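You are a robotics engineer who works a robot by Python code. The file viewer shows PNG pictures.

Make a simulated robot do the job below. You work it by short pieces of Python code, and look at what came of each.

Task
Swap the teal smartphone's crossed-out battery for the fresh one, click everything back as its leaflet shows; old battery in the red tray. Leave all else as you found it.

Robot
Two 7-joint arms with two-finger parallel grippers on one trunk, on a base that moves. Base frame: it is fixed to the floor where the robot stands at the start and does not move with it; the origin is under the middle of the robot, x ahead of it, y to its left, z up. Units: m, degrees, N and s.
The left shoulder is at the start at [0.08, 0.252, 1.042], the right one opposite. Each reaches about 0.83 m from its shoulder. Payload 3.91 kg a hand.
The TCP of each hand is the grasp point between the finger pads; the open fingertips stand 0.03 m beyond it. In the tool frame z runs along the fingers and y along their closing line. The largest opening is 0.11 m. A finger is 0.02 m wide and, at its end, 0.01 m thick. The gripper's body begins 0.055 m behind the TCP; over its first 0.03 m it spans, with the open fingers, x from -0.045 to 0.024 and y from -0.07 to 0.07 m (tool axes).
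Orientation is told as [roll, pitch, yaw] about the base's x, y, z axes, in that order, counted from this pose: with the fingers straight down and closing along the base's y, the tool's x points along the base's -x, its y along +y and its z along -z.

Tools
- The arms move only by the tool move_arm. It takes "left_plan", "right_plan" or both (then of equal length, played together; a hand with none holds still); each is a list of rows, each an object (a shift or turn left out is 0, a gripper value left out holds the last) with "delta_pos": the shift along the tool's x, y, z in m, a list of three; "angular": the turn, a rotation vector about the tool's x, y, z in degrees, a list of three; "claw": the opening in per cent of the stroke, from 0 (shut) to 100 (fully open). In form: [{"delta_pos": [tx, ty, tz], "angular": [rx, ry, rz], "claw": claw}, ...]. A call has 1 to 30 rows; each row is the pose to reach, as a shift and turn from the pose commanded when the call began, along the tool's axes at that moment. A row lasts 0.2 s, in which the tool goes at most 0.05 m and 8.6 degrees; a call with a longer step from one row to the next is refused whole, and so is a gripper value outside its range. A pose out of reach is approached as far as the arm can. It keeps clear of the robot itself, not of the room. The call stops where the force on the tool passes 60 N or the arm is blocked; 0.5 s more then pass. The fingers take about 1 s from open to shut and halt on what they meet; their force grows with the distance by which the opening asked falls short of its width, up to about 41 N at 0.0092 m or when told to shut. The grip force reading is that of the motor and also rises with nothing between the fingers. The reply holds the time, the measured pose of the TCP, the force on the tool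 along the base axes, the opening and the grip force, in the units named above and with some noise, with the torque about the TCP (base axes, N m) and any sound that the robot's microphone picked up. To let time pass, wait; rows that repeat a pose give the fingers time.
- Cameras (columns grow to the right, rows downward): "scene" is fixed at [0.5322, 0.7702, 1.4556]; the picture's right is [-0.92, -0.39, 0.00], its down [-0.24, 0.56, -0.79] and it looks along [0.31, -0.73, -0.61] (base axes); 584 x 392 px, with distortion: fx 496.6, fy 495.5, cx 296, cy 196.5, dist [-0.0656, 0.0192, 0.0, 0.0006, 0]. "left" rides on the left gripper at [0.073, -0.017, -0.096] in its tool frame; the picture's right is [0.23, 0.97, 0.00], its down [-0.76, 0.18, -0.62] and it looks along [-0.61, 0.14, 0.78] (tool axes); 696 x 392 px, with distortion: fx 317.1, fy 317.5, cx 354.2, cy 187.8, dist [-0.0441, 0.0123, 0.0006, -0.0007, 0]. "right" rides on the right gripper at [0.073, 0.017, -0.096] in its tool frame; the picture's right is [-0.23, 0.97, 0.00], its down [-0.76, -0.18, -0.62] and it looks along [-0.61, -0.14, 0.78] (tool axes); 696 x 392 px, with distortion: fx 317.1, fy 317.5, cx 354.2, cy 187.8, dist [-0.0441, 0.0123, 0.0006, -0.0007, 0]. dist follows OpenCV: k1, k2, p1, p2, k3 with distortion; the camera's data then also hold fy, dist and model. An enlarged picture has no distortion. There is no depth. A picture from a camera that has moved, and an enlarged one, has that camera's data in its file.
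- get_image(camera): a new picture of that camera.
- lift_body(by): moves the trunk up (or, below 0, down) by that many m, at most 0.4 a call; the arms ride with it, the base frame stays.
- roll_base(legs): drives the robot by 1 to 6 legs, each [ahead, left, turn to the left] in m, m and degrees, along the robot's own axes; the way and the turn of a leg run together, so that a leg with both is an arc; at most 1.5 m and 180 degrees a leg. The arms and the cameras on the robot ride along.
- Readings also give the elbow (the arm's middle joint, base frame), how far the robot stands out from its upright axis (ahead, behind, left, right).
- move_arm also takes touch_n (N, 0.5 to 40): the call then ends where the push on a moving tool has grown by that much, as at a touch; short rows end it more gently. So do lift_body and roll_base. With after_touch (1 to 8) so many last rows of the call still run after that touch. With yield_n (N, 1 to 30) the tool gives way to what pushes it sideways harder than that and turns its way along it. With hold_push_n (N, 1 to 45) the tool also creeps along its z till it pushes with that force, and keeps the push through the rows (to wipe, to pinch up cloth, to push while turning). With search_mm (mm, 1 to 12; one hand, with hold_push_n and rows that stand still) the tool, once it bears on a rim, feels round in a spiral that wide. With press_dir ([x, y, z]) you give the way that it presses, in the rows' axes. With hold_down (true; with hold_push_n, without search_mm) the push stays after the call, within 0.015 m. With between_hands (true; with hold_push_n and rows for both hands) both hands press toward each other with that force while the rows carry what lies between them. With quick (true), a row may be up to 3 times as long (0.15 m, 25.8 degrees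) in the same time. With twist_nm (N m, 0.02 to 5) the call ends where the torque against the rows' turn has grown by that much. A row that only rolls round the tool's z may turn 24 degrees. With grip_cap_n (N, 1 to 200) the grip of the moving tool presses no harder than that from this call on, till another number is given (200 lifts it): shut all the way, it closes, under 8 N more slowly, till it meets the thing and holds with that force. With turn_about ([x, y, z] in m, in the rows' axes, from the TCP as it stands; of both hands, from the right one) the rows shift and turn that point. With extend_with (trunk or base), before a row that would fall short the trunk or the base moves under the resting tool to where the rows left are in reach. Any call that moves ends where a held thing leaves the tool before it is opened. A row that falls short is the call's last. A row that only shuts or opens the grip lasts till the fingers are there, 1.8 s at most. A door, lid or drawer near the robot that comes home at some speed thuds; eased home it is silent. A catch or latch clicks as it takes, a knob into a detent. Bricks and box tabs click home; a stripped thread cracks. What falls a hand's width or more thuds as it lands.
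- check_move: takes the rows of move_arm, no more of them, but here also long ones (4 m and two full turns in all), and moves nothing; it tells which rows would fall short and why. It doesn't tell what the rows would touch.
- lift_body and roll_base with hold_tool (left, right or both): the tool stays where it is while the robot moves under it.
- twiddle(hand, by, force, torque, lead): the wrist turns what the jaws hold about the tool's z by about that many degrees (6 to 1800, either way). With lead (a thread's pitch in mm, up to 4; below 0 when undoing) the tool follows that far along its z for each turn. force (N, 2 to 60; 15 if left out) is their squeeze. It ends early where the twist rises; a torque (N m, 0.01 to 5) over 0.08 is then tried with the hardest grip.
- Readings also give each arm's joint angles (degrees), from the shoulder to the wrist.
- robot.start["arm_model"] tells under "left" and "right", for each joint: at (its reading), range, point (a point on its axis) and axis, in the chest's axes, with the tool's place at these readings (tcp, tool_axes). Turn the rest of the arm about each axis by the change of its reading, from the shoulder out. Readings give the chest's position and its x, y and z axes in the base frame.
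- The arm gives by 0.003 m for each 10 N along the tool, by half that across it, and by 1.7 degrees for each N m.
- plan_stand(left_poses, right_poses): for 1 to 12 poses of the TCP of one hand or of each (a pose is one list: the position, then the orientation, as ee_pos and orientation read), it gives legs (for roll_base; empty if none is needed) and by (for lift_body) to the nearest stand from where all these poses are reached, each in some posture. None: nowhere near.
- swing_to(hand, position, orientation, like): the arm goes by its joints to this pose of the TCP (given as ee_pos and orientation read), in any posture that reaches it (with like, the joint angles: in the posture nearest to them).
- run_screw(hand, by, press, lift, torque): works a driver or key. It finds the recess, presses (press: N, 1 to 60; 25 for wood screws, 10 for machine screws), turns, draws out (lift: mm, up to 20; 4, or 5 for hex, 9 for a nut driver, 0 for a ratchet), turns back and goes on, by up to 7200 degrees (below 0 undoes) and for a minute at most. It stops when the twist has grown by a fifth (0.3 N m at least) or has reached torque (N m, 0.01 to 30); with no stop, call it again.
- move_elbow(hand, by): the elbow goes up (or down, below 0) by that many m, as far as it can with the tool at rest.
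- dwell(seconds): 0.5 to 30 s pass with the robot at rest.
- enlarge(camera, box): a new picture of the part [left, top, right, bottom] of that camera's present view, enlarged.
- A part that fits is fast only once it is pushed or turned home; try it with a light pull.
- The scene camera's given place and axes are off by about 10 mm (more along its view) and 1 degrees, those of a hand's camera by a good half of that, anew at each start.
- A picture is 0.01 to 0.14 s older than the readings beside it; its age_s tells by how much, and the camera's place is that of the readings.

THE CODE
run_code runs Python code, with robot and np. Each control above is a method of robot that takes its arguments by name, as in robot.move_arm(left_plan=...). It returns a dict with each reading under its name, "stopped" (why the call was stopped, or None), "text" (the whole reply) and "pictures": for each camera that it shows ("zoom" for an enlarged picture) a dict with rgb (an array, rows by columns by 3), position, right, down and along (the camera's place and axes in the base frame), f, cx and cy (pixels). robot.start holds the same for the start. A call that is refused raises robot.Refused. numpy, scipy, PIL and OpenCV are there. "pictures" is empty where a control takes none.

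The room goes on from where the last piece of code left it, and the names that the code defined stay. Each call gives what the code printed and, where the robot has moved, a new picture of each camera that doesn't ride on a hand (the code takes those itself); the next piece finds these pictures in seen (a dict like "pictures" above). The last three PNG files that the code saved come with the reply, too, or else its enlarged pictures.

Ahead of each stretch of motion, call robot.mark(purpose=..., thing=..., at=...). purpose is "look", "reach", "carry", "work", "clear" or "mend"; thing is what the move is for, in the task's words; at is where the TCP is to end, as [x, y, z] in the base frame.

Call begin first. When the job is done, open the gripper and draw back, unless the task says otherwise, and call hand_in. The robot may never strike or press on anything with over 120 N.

Request:
begin()

```text
The code runs in /workdir/runs/start0.
time: 0.0
left_ee_pos: [0.4375, 0.2231, 0.9952]
left_orientation: [0.0, -0.1, 0.0]
left_contact_force: [-0.6, 0.4, -0.5]
left_moment: [-0.03, -0.03, -0.01]
left_width: 0.11
left_finger_force: 0.0
left_joint angles: [121.6, 46.9, -60.9, 117.0, -77.8, 115.2, -107.5]
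left_elbow: [0.3258, 0.4773, 1.0473]
right_ee_pos: [0.3338, -0.1502, 1.0222]
right_orientation: [0.0, 0.0, 0.0]
right_contact_force: [-0.1, 0.1, -0.5]
right_moment: [-0.02, -0.02, -0.04]
right_width: 0.1098
right_finger_force: 0.0
right_joint angles: [125.4, 34.7, -55.2, 130.9, -63.4, 115.2, -77.3]
right_elbow: [0.3656, -0.4234, 1.0677]
trunk travel left (down, up): [-0.303, 0.211]
robot x, y, heading: [-0.0034, -0.0008, 0.1]
stands out: [0.484, 0.315, 0.552, 0.497]
chest position: [0.064, -0.0008, 1.0532]
chest axes: [[0.8345, 0.0, -0.5509], [0.0, 1.0, 0.0], [0.5509, 0.0, 0.8345]]
at 0 s; pictures: scene
```

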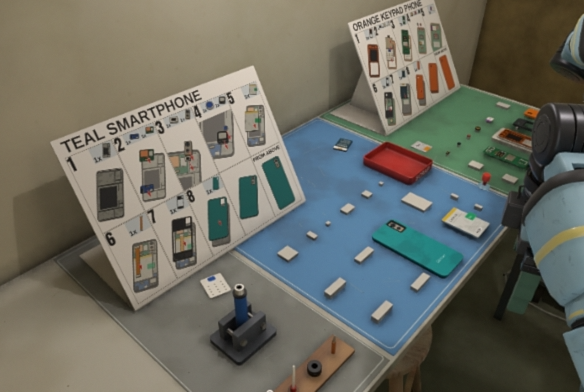

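```python
from PIL import Image
import json
def save(p,name): Image.fromarray(np.asarray(p['rgb']).astype(np.uint8)).save(name)
print(robot.start.keys())
print(robot.start['arm_model'])
r=robot.enlarge(camera='scene',box=[40,60,320,320]); print(r['text']); save(r['pictures']['zoom'],'a.png')
print({k:v for k,v in r['pictures']['zoom'].items() if k!='rgb'}, r['pictures']['zoom']['rgb'].shape)
r=robot.enlarge(camera='scene',box=[260,120,520,340]); save(r['pictures']['zoom'],'b.png')
r=robot.get_image(camera='left'); save(r['pictures']['left'],'c.png')
print({k:v for k,v in r['pictures']['left'].items() if k!='rgb'})
```

```text
dict_keys(['stopped', 'text', 'time', 'left_ee_pos', 'left_orientation', 'left_contact_force', 'left_moment', 'left_width', 'left_finger_force', 'left_joint angles', 'left_elbow', 'right_ee_pos', 'right_orientation', 'right_contact_force', 'right_moment', 'right_width', 'right_finger_force', 'right_joint angles', 'right_elbow', 'trunk travel left (down, up)', 'robot x, y, heading', 'stands out', 'chest position', 'chest axes', 'pictures', 'arm_model'])
{'left': {'at': [121.64, 46.91, -60.87, 116.96, -77.77, 115.16, -107.51], 'range': [[-66.0, 170.0], [-23.0, 147.0], [-147.0, 147.0], [2.0, 144.0], [-164.0, 164.0], [-115.0, 115.0], [-172.0, 172.0]], 'point': [[0.02, 0.182, 0.0], [0.02, 0.252, 0.0], [0.0781, 0.3249, 0.0358], [0.2222, 0.4771, 0.1417], [0.2409, 0.4037, 0.2112], [0.2394, 0.2234, 0.3167], [0.2698, 0.2234, 0.2708]], 'axis': [[0.0, -1.0, 0.0], [-0.5246, 0.0, 0.8513], [-0.5816, -0.7303, -0.3584], [0.7609, -0.3325, -0.5572], [0.0072, 0.863, -0.5052], [0.7952, 0.3013, 0.5261], [-0.5518, 0.0002, 0.834]], 'slides': [False, False, False, False, False, False, False], 'tcp': [0.3443, 0.2234, 0.1583], 'tool_axes': [[-0.834, -0.0005, -0.5518], [-0.0004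, 1.0, -0.0004], [0.5518, -0.0002, -0.834]]}, 'right': {'at': [125.43, 34.73, -55.21, 130.86, -63.41, 115.16, -77.32], 'range': [[-66.0, 170.0], [-23.0, 147.0], [-147.0, 147.0], [2.0, 144.0], [-164.0, 164.0], [-115.0, 115.0], [-172.0, 172.0]], 'point': [[0.02, -0.182, 0.0], [0.02, -0.252, 0.0], [0.0869, -0.3089, 0.0476], [0.2444, -0.4214, 0.1806], [0.2212, -0.3342, 0.23], [0.1377, -0.1497, 0.2812], [0.168, -0.1498, 0.2353]], 'axis': [[0.0, -1.0, 0.0], [0.5797, 0.0, -0.8149], [0.6697, -0.5698, 0.4764], [-0.741, -0.469, 0.4807], [-0.4, 0.8832, 0.2451], [-0.814, -0.2194, -0.5378], [0.5513, -0.0002, -0.8343]], 'slides': [False, False, False, False, False, False, False], 'tcp': [0.2424, -0.1498, 0.1227], 'tool_axes': [[-0.8343, 0.0002, -0.5513], [0.0003, 1.0, -0.0001], [0.5513, -0.0002, -0.8343]]}}
1.47 times; it has an f, cx and cy of its own
{'position': array([0.5322, 0.7702, 1.4556]), 'right': array([-0.9218, -0.3877,  0.    ]), 'down': array([-0.2353,  0.5595, -0.7947]), 'along': array([ 0.3081, -0.7326, -0.607 ]), 'f': 730.2, 'cx': 451.9, 'cy': 205.5, 'age_s': 0.044} (391, 584, 3)
{'position': array([0.3656, 0.207 , 1.0909]), 'right': array([-2.274e-01,  9.738e-01, -8.000e-04]), 'down': array([0.7611, 0.1783, 0.6237]), 'along': array([ 0.6075,  0.1412, -0.7817]), 'f': 317.1, 'cx': 354.2, 'cy': 187.8, 'fy': 317.5, 'dist': array([-0.0441,  0.0123,  0.0006, -0.0007,  0.    ]), 'model': 'radial', 'age_s': 0.024}
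at 0 s; pictures: a.png, b.png, c.png
```

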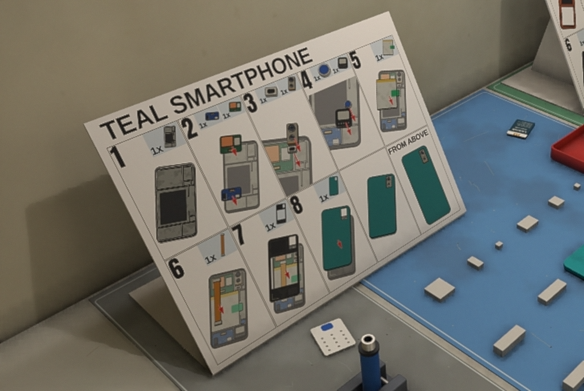

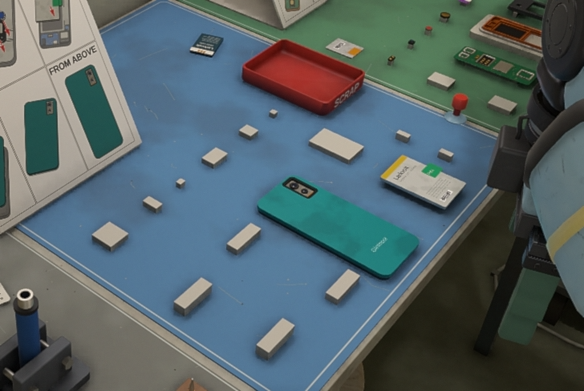

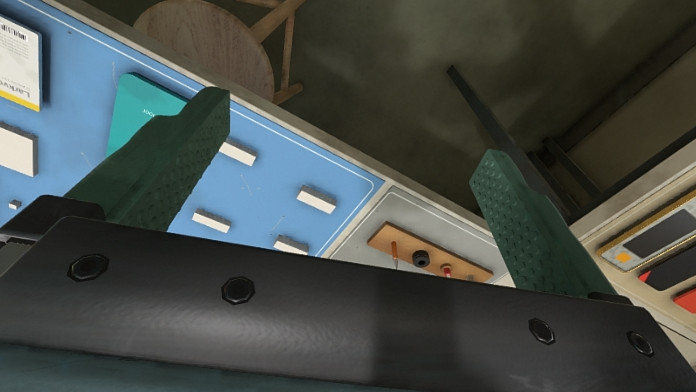

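```python
def zoom(cam,box,name=None,up=2):
    r=robot.enlarge(camera=cam,box=box); p=r['pictures']['zoom']
    if name:
        im=Image.fromarray(np.asarray(p['rgb']).astype(np.uint8))
        im=im.resize((im.width*up,im.height*up),Image.BICUBIC) if up!=1 else im
        im.save(name)
    return p
zoom('scene',[60,125,195,225],'a.png')
zoom('scene',[150,80,285,200],'b.png')
zoom('scene',[100,180,250,300],'c.png')
```

```text
at 0 s; pictures: a.png, b.png, c.png
```

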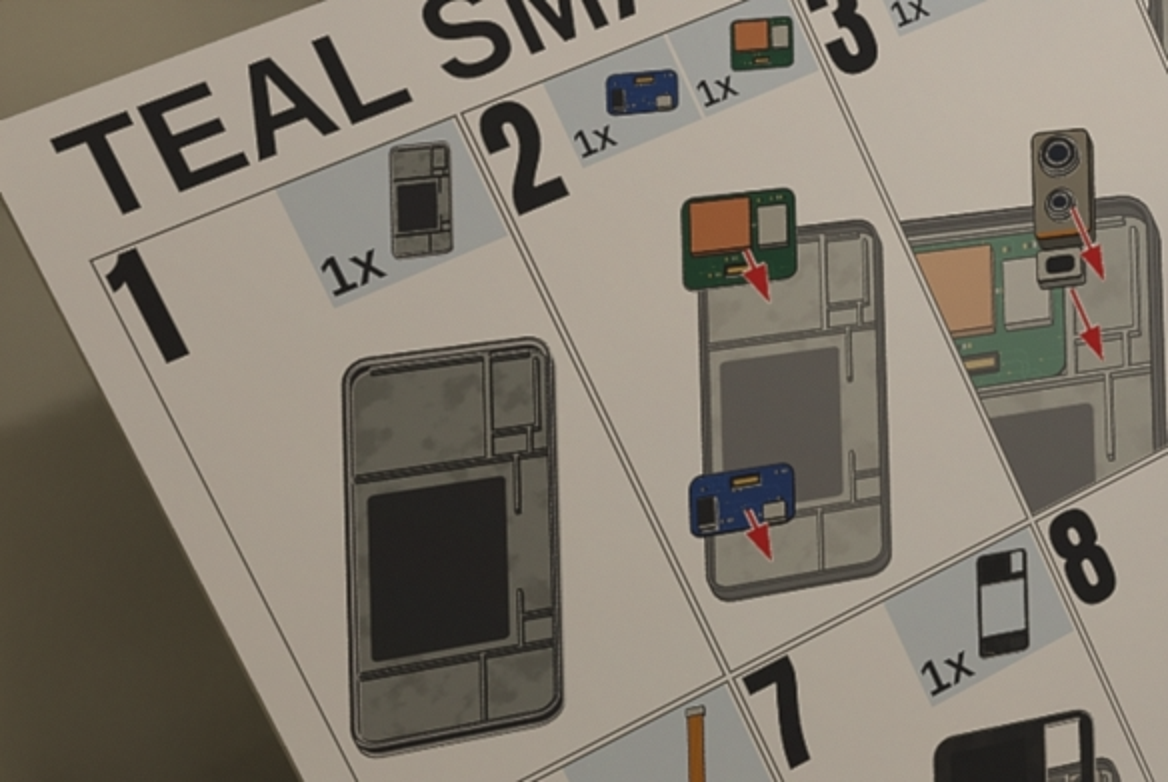

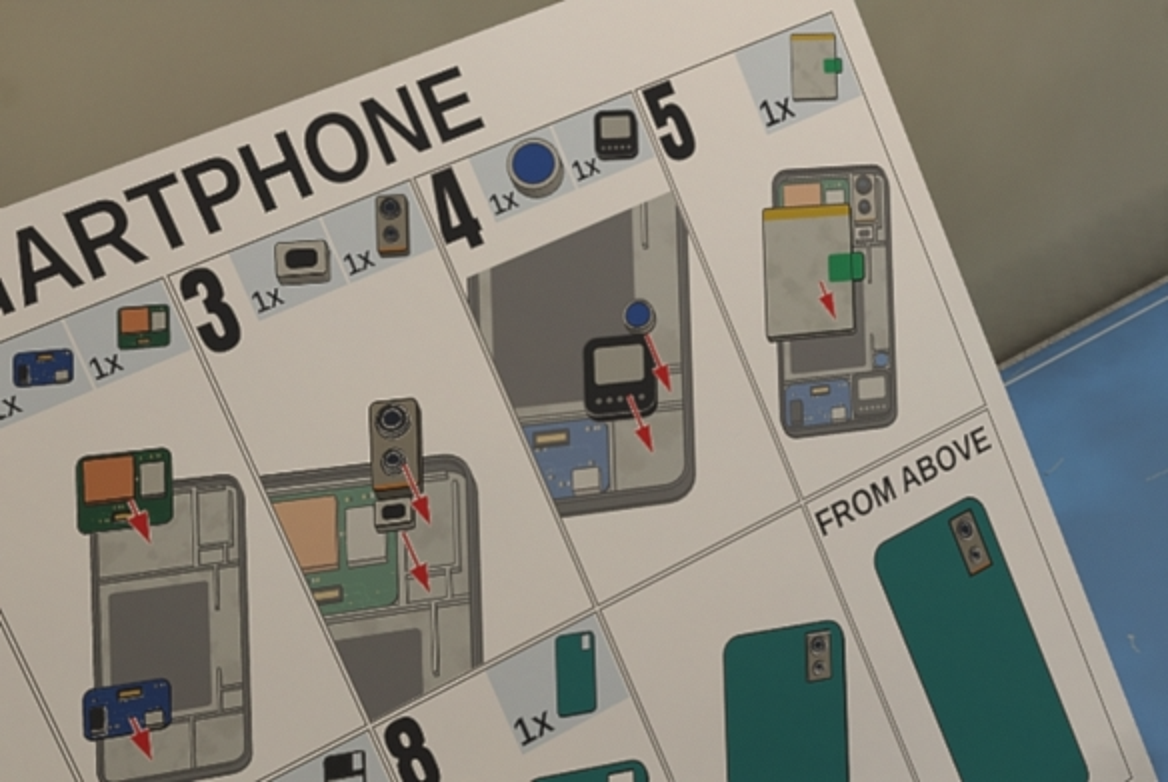

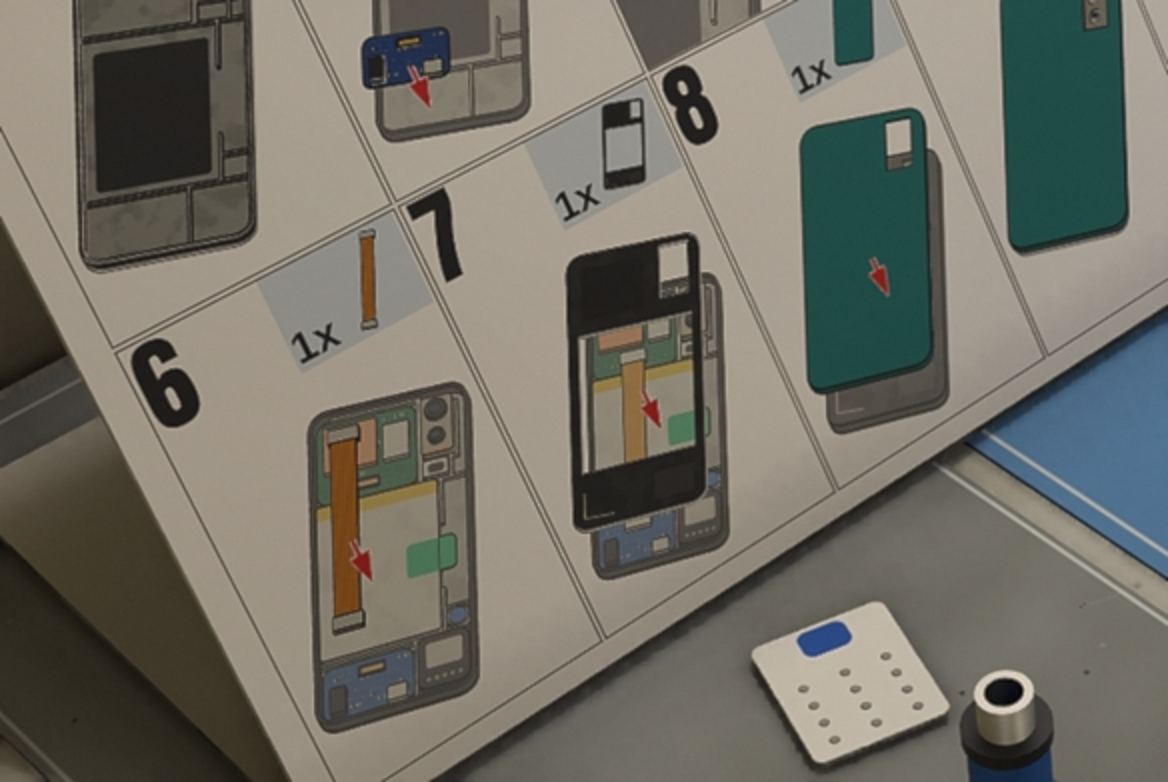

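```python
zoom('scene',[365,205,470,285],'a.png')
zoom('scene',[420,165,520,245],'b.png')
r=robot.get_image(camera='right'); save(r['pictures']['right'],'c.png')
```

```text
at 0 s; pictures: a.png, b.png, c.png
```

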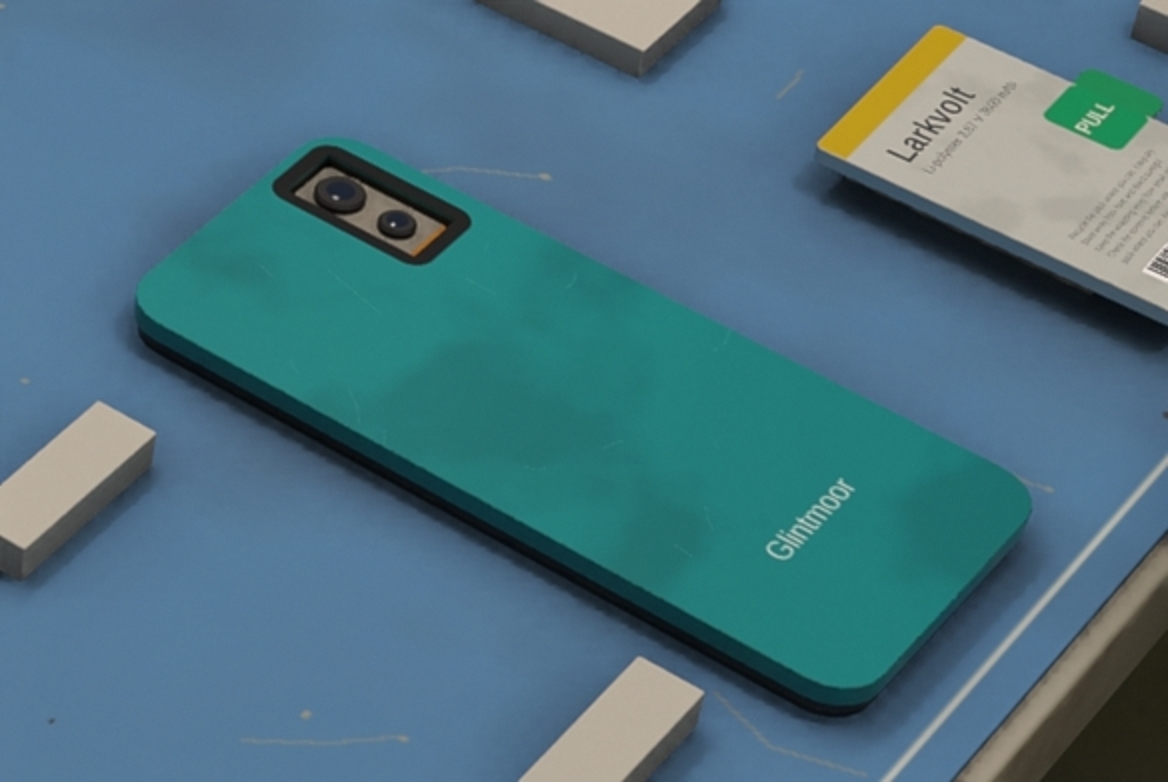

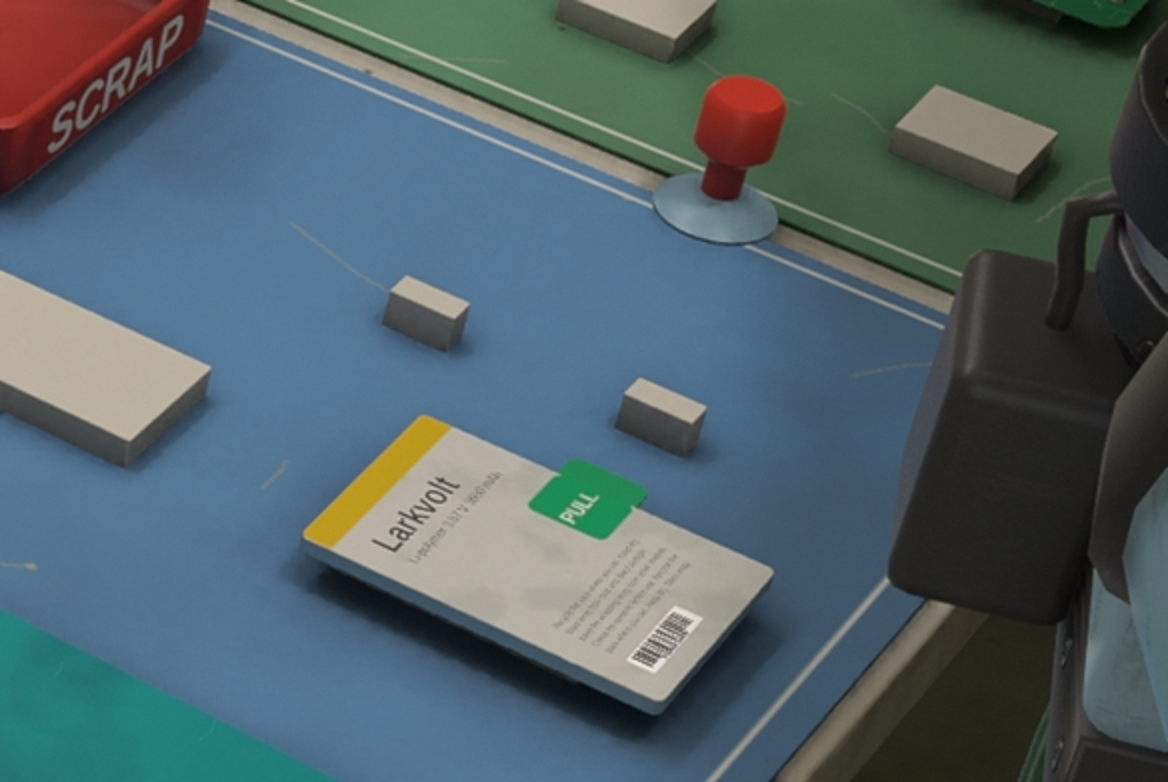

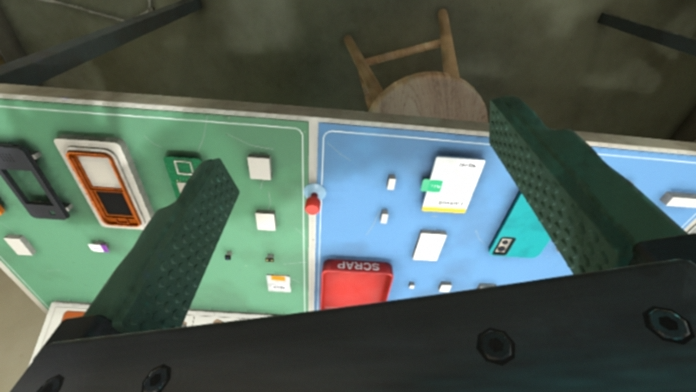

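```python
zoom('scene',[190,260,390,392],'a.png')
zoom('right',[280,130,560,300],'b.png')
zoom('left',[340,190,520,300],'c.png')
```

```text
at 0 s; pictures: a.png, b.png, c.png
```

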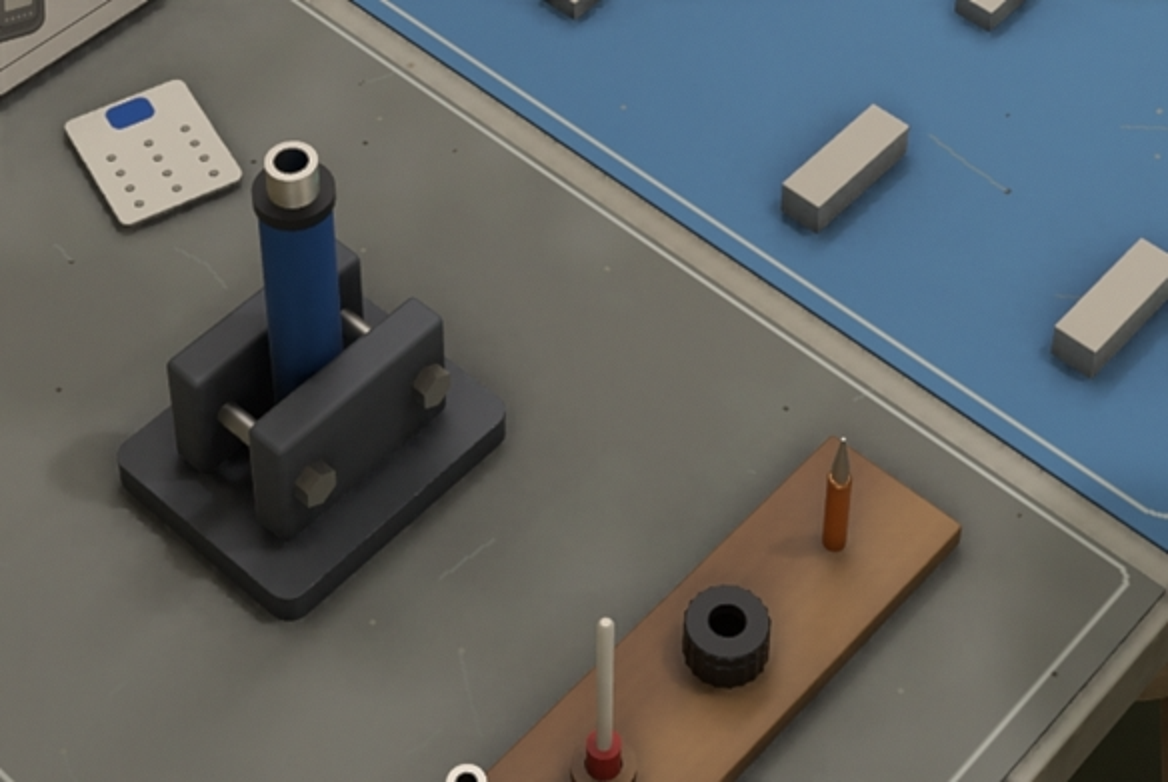

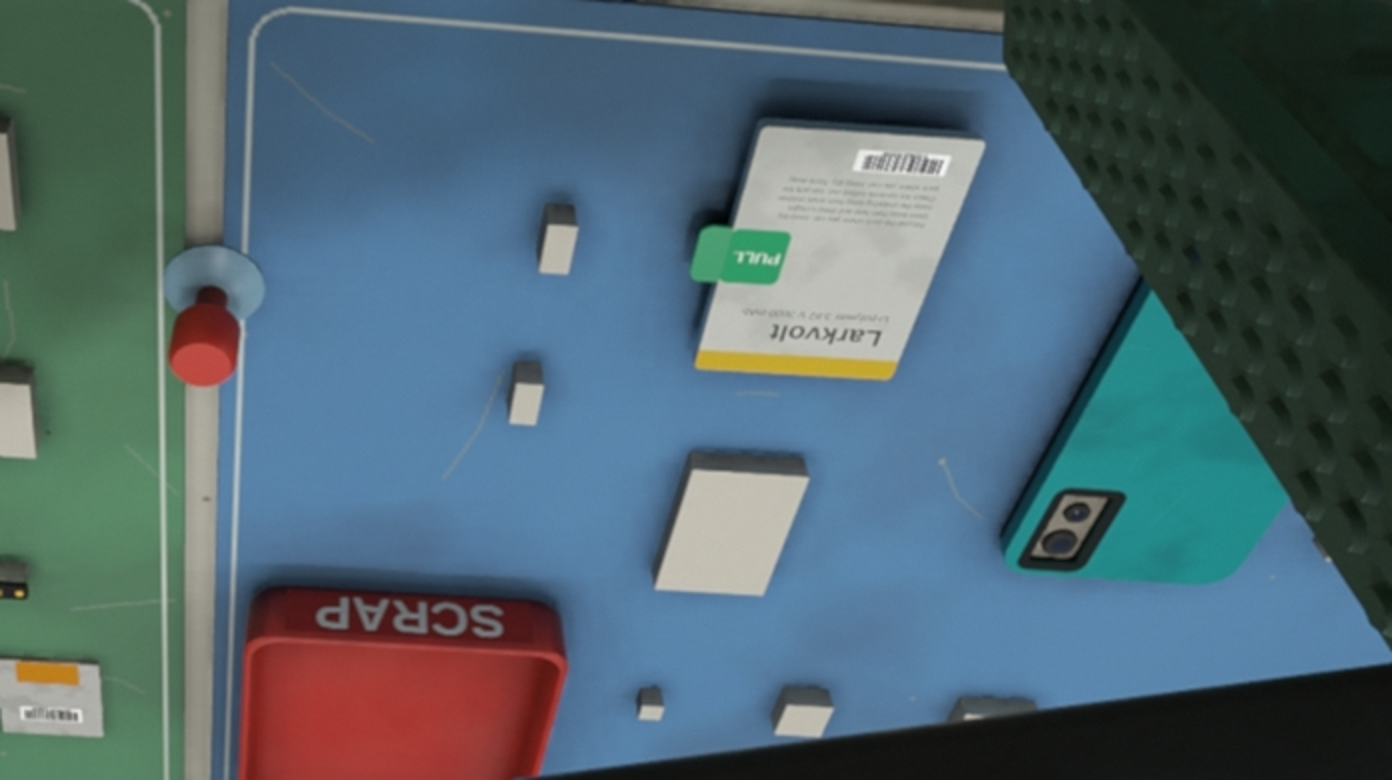

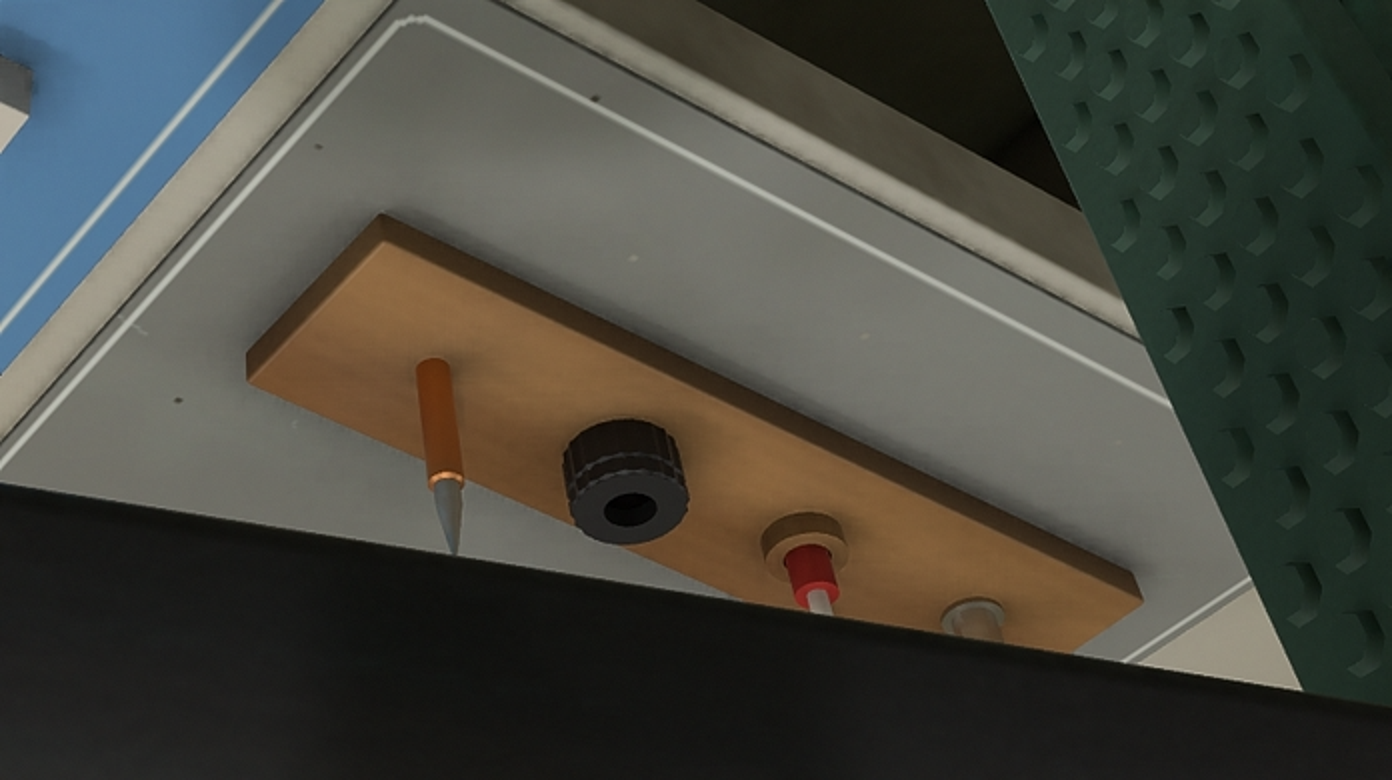

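```python
import cv2
from scipy.spatial.transform import Rotation as Rot
from scipy.optimize import least_squares
def K(p): return np.array([[p['f'],0,p['cx']],[0,p.get('fy',p['f']),p['cy']],[0,0,1.]])
def D(p): return np.array(p.get('dist',np.zeros(5)),float)
def Rm(p):
    M=np.array([p['right'],p['down'],p['along']],float).T
    u,s,vt=np.linalg.svd(M); return u@vt
def ray(p,u,v):
    n=cv2.undistortPoints(np.array([[[u,v]]],float),K(p),D(p))[0,0]
    d=Rm(p)@np.array([n[0],n[1],1]); return np.array(p['position'],float),d/np.linalg.norm(d)
def onz(p,u,v,z):
    o,d=ray(p,u,v); return o+d*(z-o[2])/d[2]
def proj(p,X):
    X=np.atleast_2d(X); c=(X-np.array(p['position']))@Rm(p)
    x=c[:,0]/c[:,2]; y=c[:,1]/c[:,2]; k1,k2,p1,p2,k3=D(p); r2=x*x+y*y
    f=1+k1*r2+k2*r2**2+k3*r2**3
    xd=x*f+2*p1*x*y+p2*(r2+2*x*x); yd=y*f+p1*(r2+2*y*y)+2*p2*x*y
    return np.stack([p['f']*xd+p['cx'],p.get('fy',p['f'])*yd+p['cy']],1)
def tri(obs):
    A=np.zeros((3,3));b=np.zeros(3);rs=[]
    for p,u,v in obs:
        o,d=ray(p,u,v);M=np.eye(3)-np.outer(d,d);A+=M;b+=M@o;rs.append((o,M))
    X=np.linalg.solve(A,b); return X,[float(np.linalg.norm(M@(X-o))) for o,M in rs]
def ortho(p,z,xr,yr,res=0.0005,name=None,grid=0.01):
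    # picture: up = +x, left=+y
    xs=np.arange(xr[1],xr[0],-res); ys=np.arange(yr[1],yr[0],-res)
    X,Y=np.meshgrid(xs,ys,indexing='ij')
    uv=proj(p,np.stack([X.ravel(),Y.ravel(),np.full(X.size,z)],1)).reshape(*X.shape,2).astype(np.float32)
    im=cv2.remap(np.asarray(p['rgb']).astype(np.uint8),uv[...,0],uv[...,1],cv2.INTER_CUBIC)
    if grid:
        im=im.copy()
        for x in np.arange(np.ceil(xr[0]/grid)*grid,xr[1],grid):
            i=int(round((xr[1]-x)/res)); cv2.line(im,(0,i),(10,i),(255,255,0),1); cv2.putText(im,'%.0f'%(x*1000),(12,i+4),0,0.4,(255,255,0),1)
            for y in np.arange(np.ceil(yr[0]/grid)*grid,yr[1],grid):
                j=int(round((yr[1]-y)/res)); cv2.circle(im,(j,i),1,(255,0,255),-1)
        for y in np.arange(np.ceil(yr[0]/grid)*grid,yr[1],grid):
            j=int(round((yr[1]-y)/res)); cv2.line(im,(j,0),(j,10),(255,255,0),1); cv2.putText(im,'%.0f'%(y*1000),(j-12,24),0,0.4,(255,255,0),1)
    if name: Image.fromarray(im).save(name)
    return im
np.set_printoptions(precision=4,suppress=True,linewidth=150)
zs=zoom('scene',[420,165,520,245]); zr=zoom('right',[280,130,560,300])
h=lambda u,v:((u+.5)/2-.5,(v+.5)/2-.5)
pairs={'bat yellow tab side':((423,414),(696,367)),'bat yellow other':((303,535),(893,380)),'bat bottom tabside':((775,572),(762,124)),'bat bottom other':((660,704),(986,140)),
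'knob':((745,101),(201,363)),'blk':((211,367),(694,470)),'blk2':((130,441),(808,477)),'blk2 bottom':((126,466),(805,456))}
for k,(a,b) in pairs.items(): print(k,tri([(zs,*h(*a)),(zr,*h(*b))]))
```

```text
bat yellow tab side (array([ 0.5452, -0.1085,  0.8125]), [0.007263434281186953, 0.007263434281187145])
bat yellow other (array([ 0.5619, -0.0542,  0.8144]), [0.006828487883378382, 0.006828487883378216])
bat bottom tabside (array([ 0.4693, -0.0843,  0.8097]), [0.006009537540969328, 0.006009537540969298])
bat bottom other (array([ 0.4865, -0.0296,  0.8116]), [0.005457232722739961, 0.005457232722739908])
knob (array([ 0.495 , -0.238 ,  0.8286]), [0.00972652546113892, 0.009726525461138879])
blk (array([ 0.5908, -0.1129,  0.8092]), [0.007739110949521628, 0.007739110949521856])
blk2 (array([ 0.602 , -0.0791,  0.8095]), [0.007441332408481534, 0.007441332408481613])
blk2 bottom (array([ 0.6014, -0.0785,  0.8023]), [0.006719843093870377, 0.006719843093870474])
at 0 s; pictures: 014_zoom.png, 015_zoom.png
```

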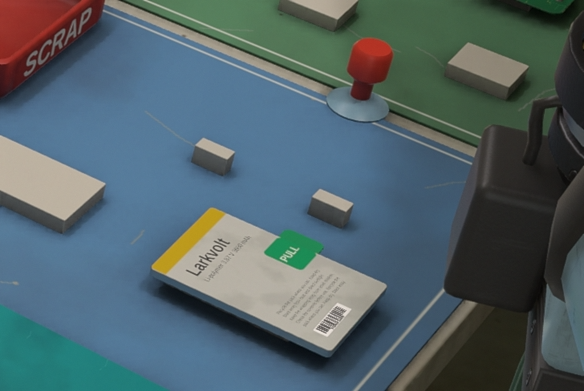

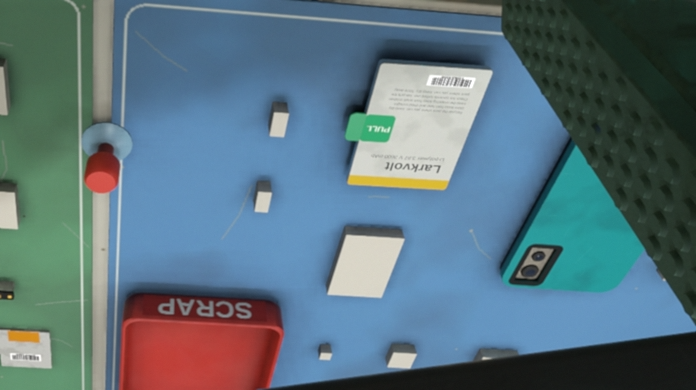

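```python
zs=zoom('scene',[230,110,530,370])
ortho(zs,0.805,(0.38,0.90),(-0.32,0.36),0.0006,'a.png',grid=0.05)
zl=zoom('left',[0,0,390,270],'b.png')
ortho(zl,0.805,(0.38,0.90),(-0.32,0.36),0.0006,'c.png',grid=0.05)
```

```text
at 0 s; pictures: a.png, b.png, c.png
```

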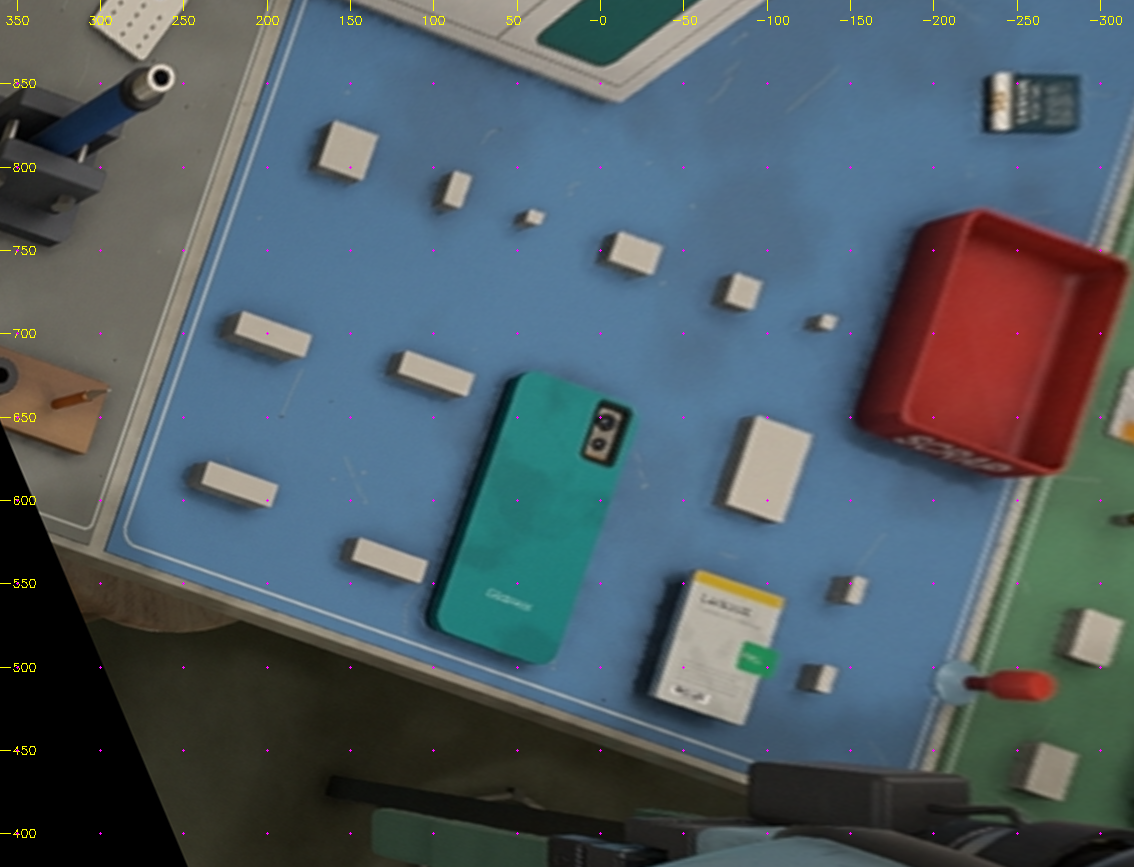

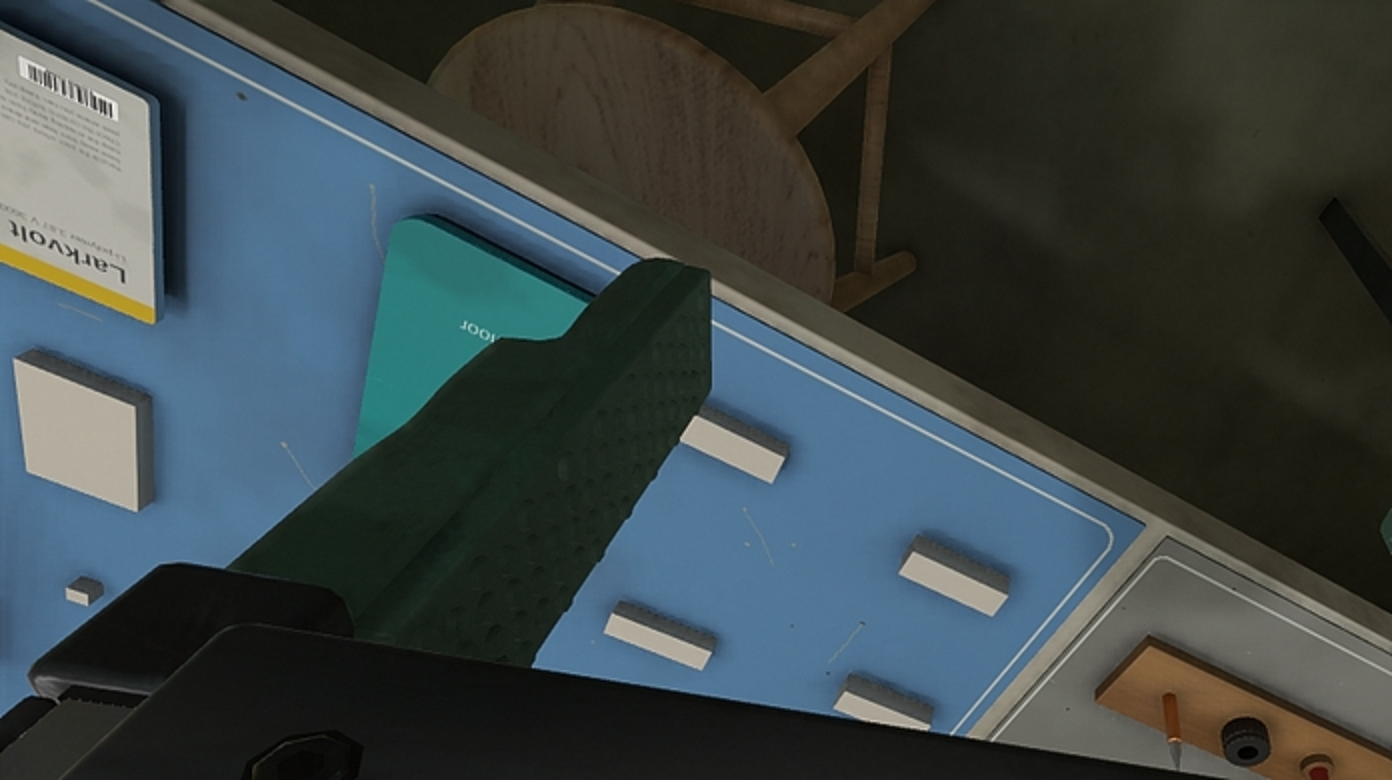

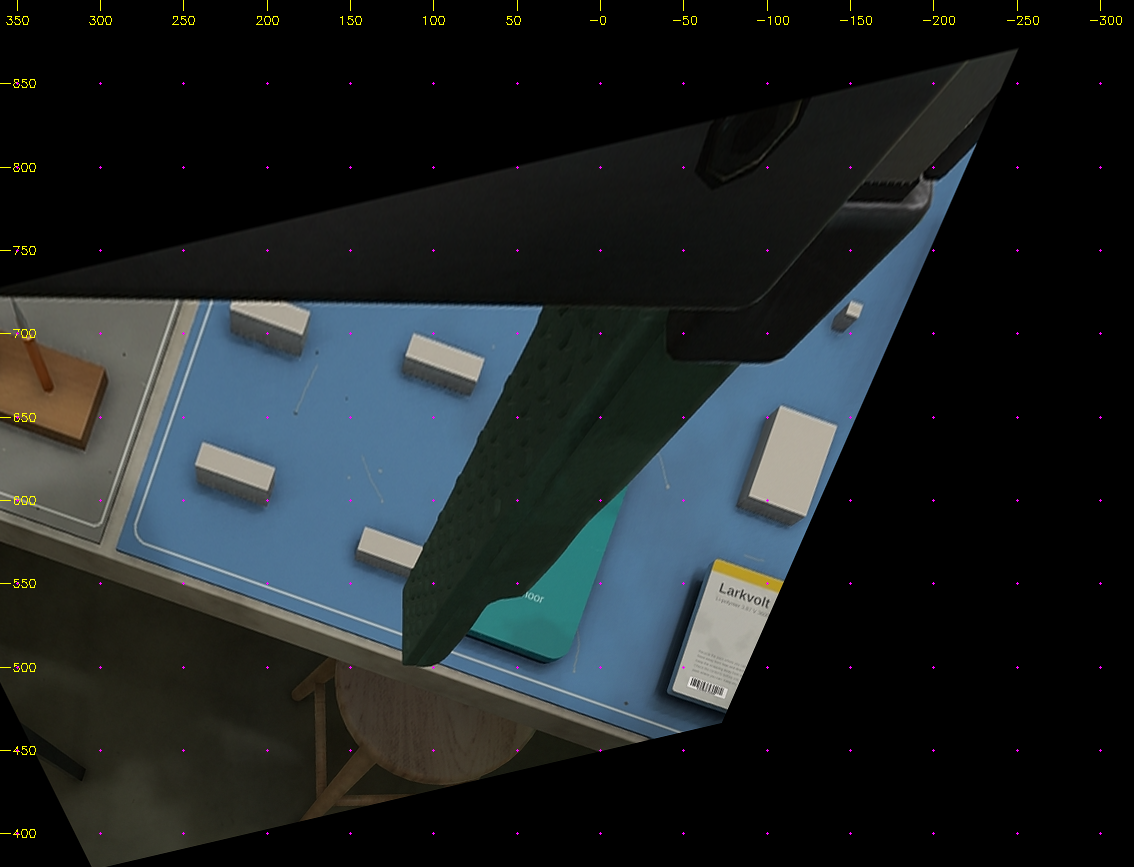

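```python
zoom('scene',[420,250,470,283],'a.png')
zoom('left',[100,55,200,115],'b.png')
zoom('right',[475,205,565,265],'c.png')
```

```text
at 0 s; pictures: a.png, b.png, c.png
```

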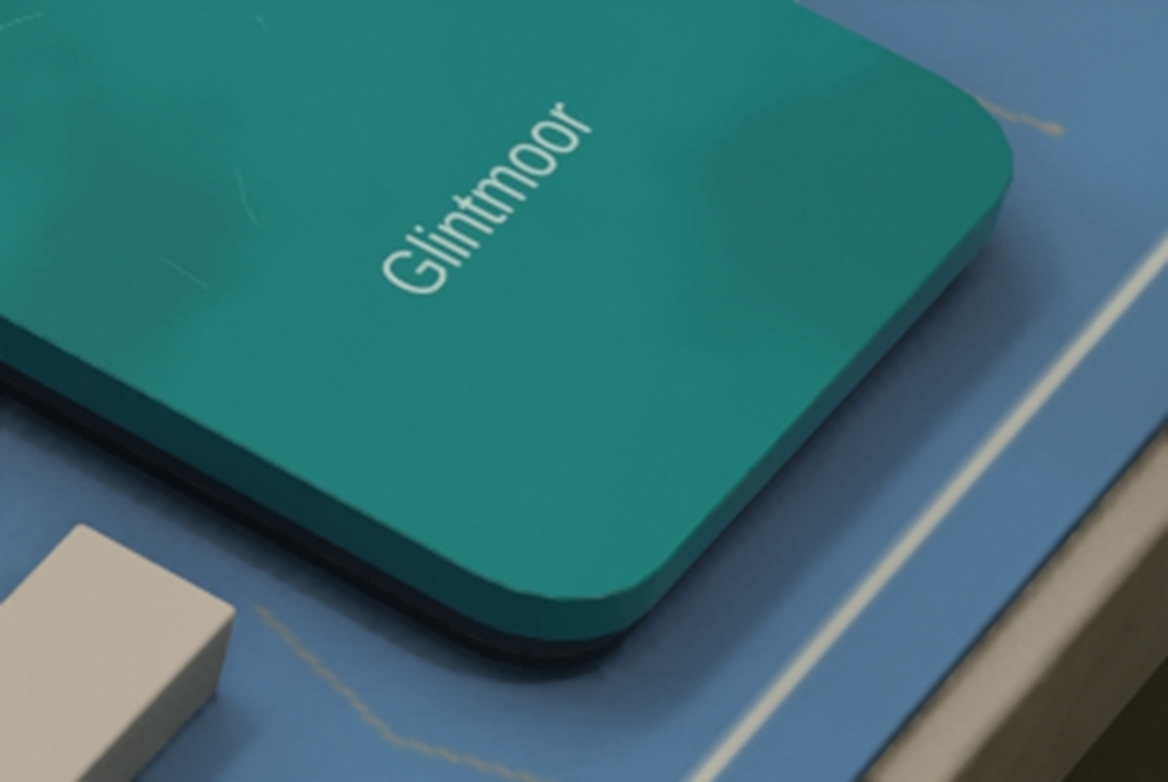

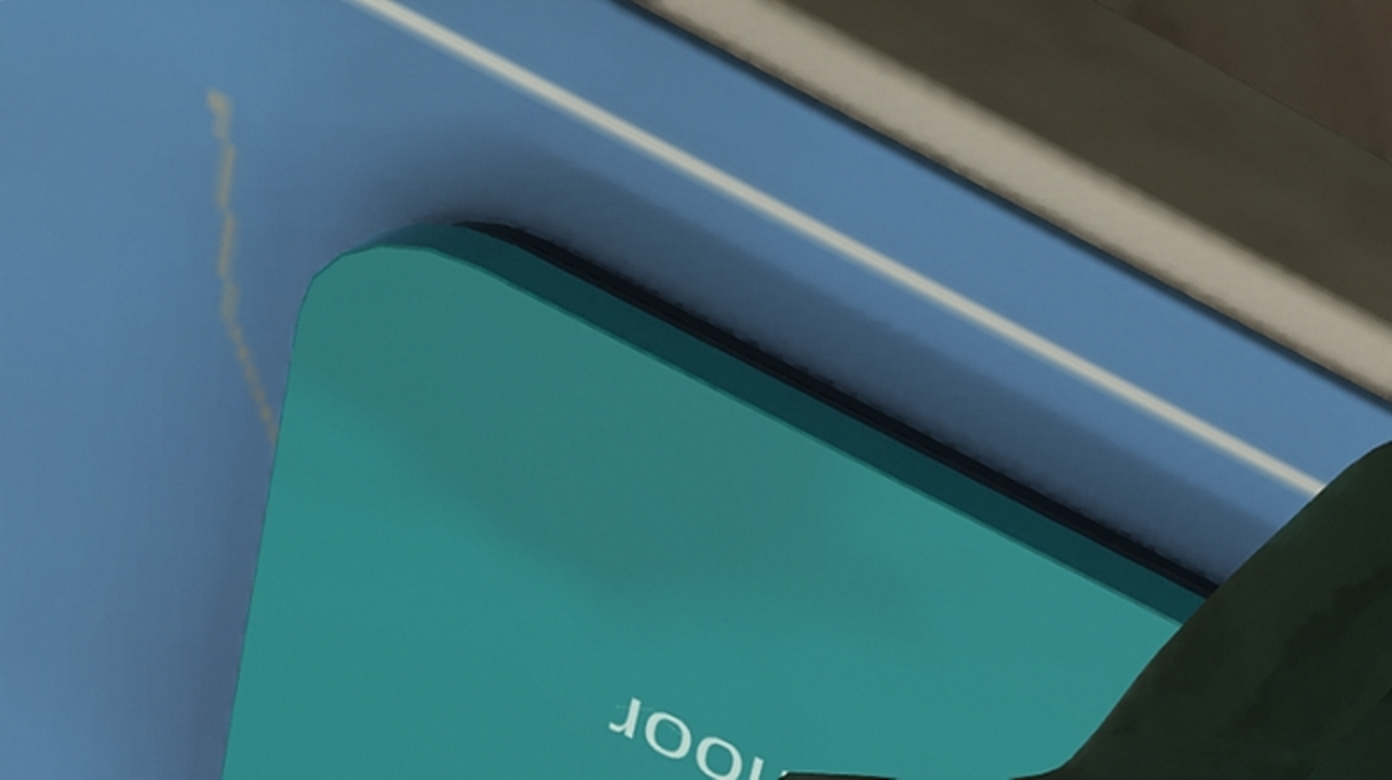

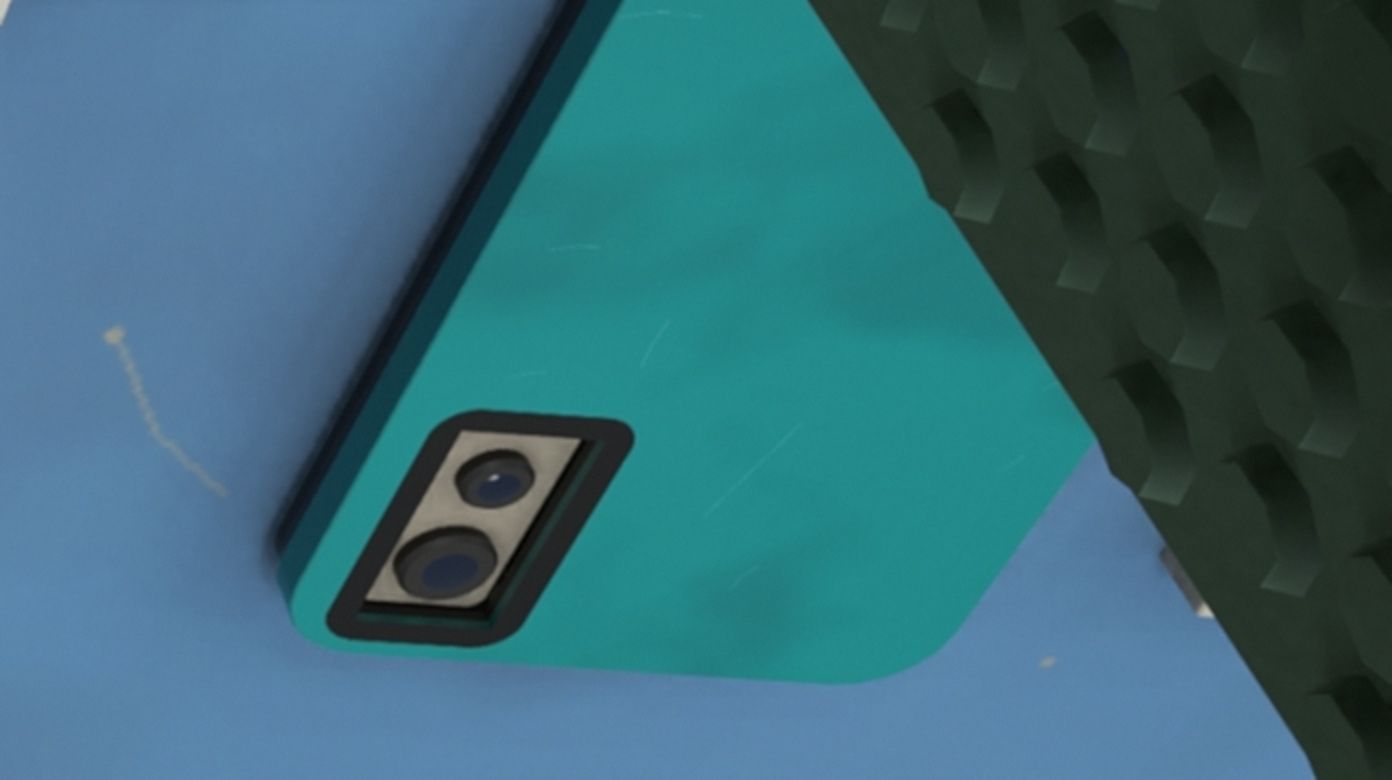

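```python
zoom('left',[140,70,290,200],'a.png')
zoom('left',[430,135,580,265],'b.png')
zoom('right',[0,110,320,300],'c.png')
```

```text
at 0 s; pictures: a.png, b.png, c.png
```

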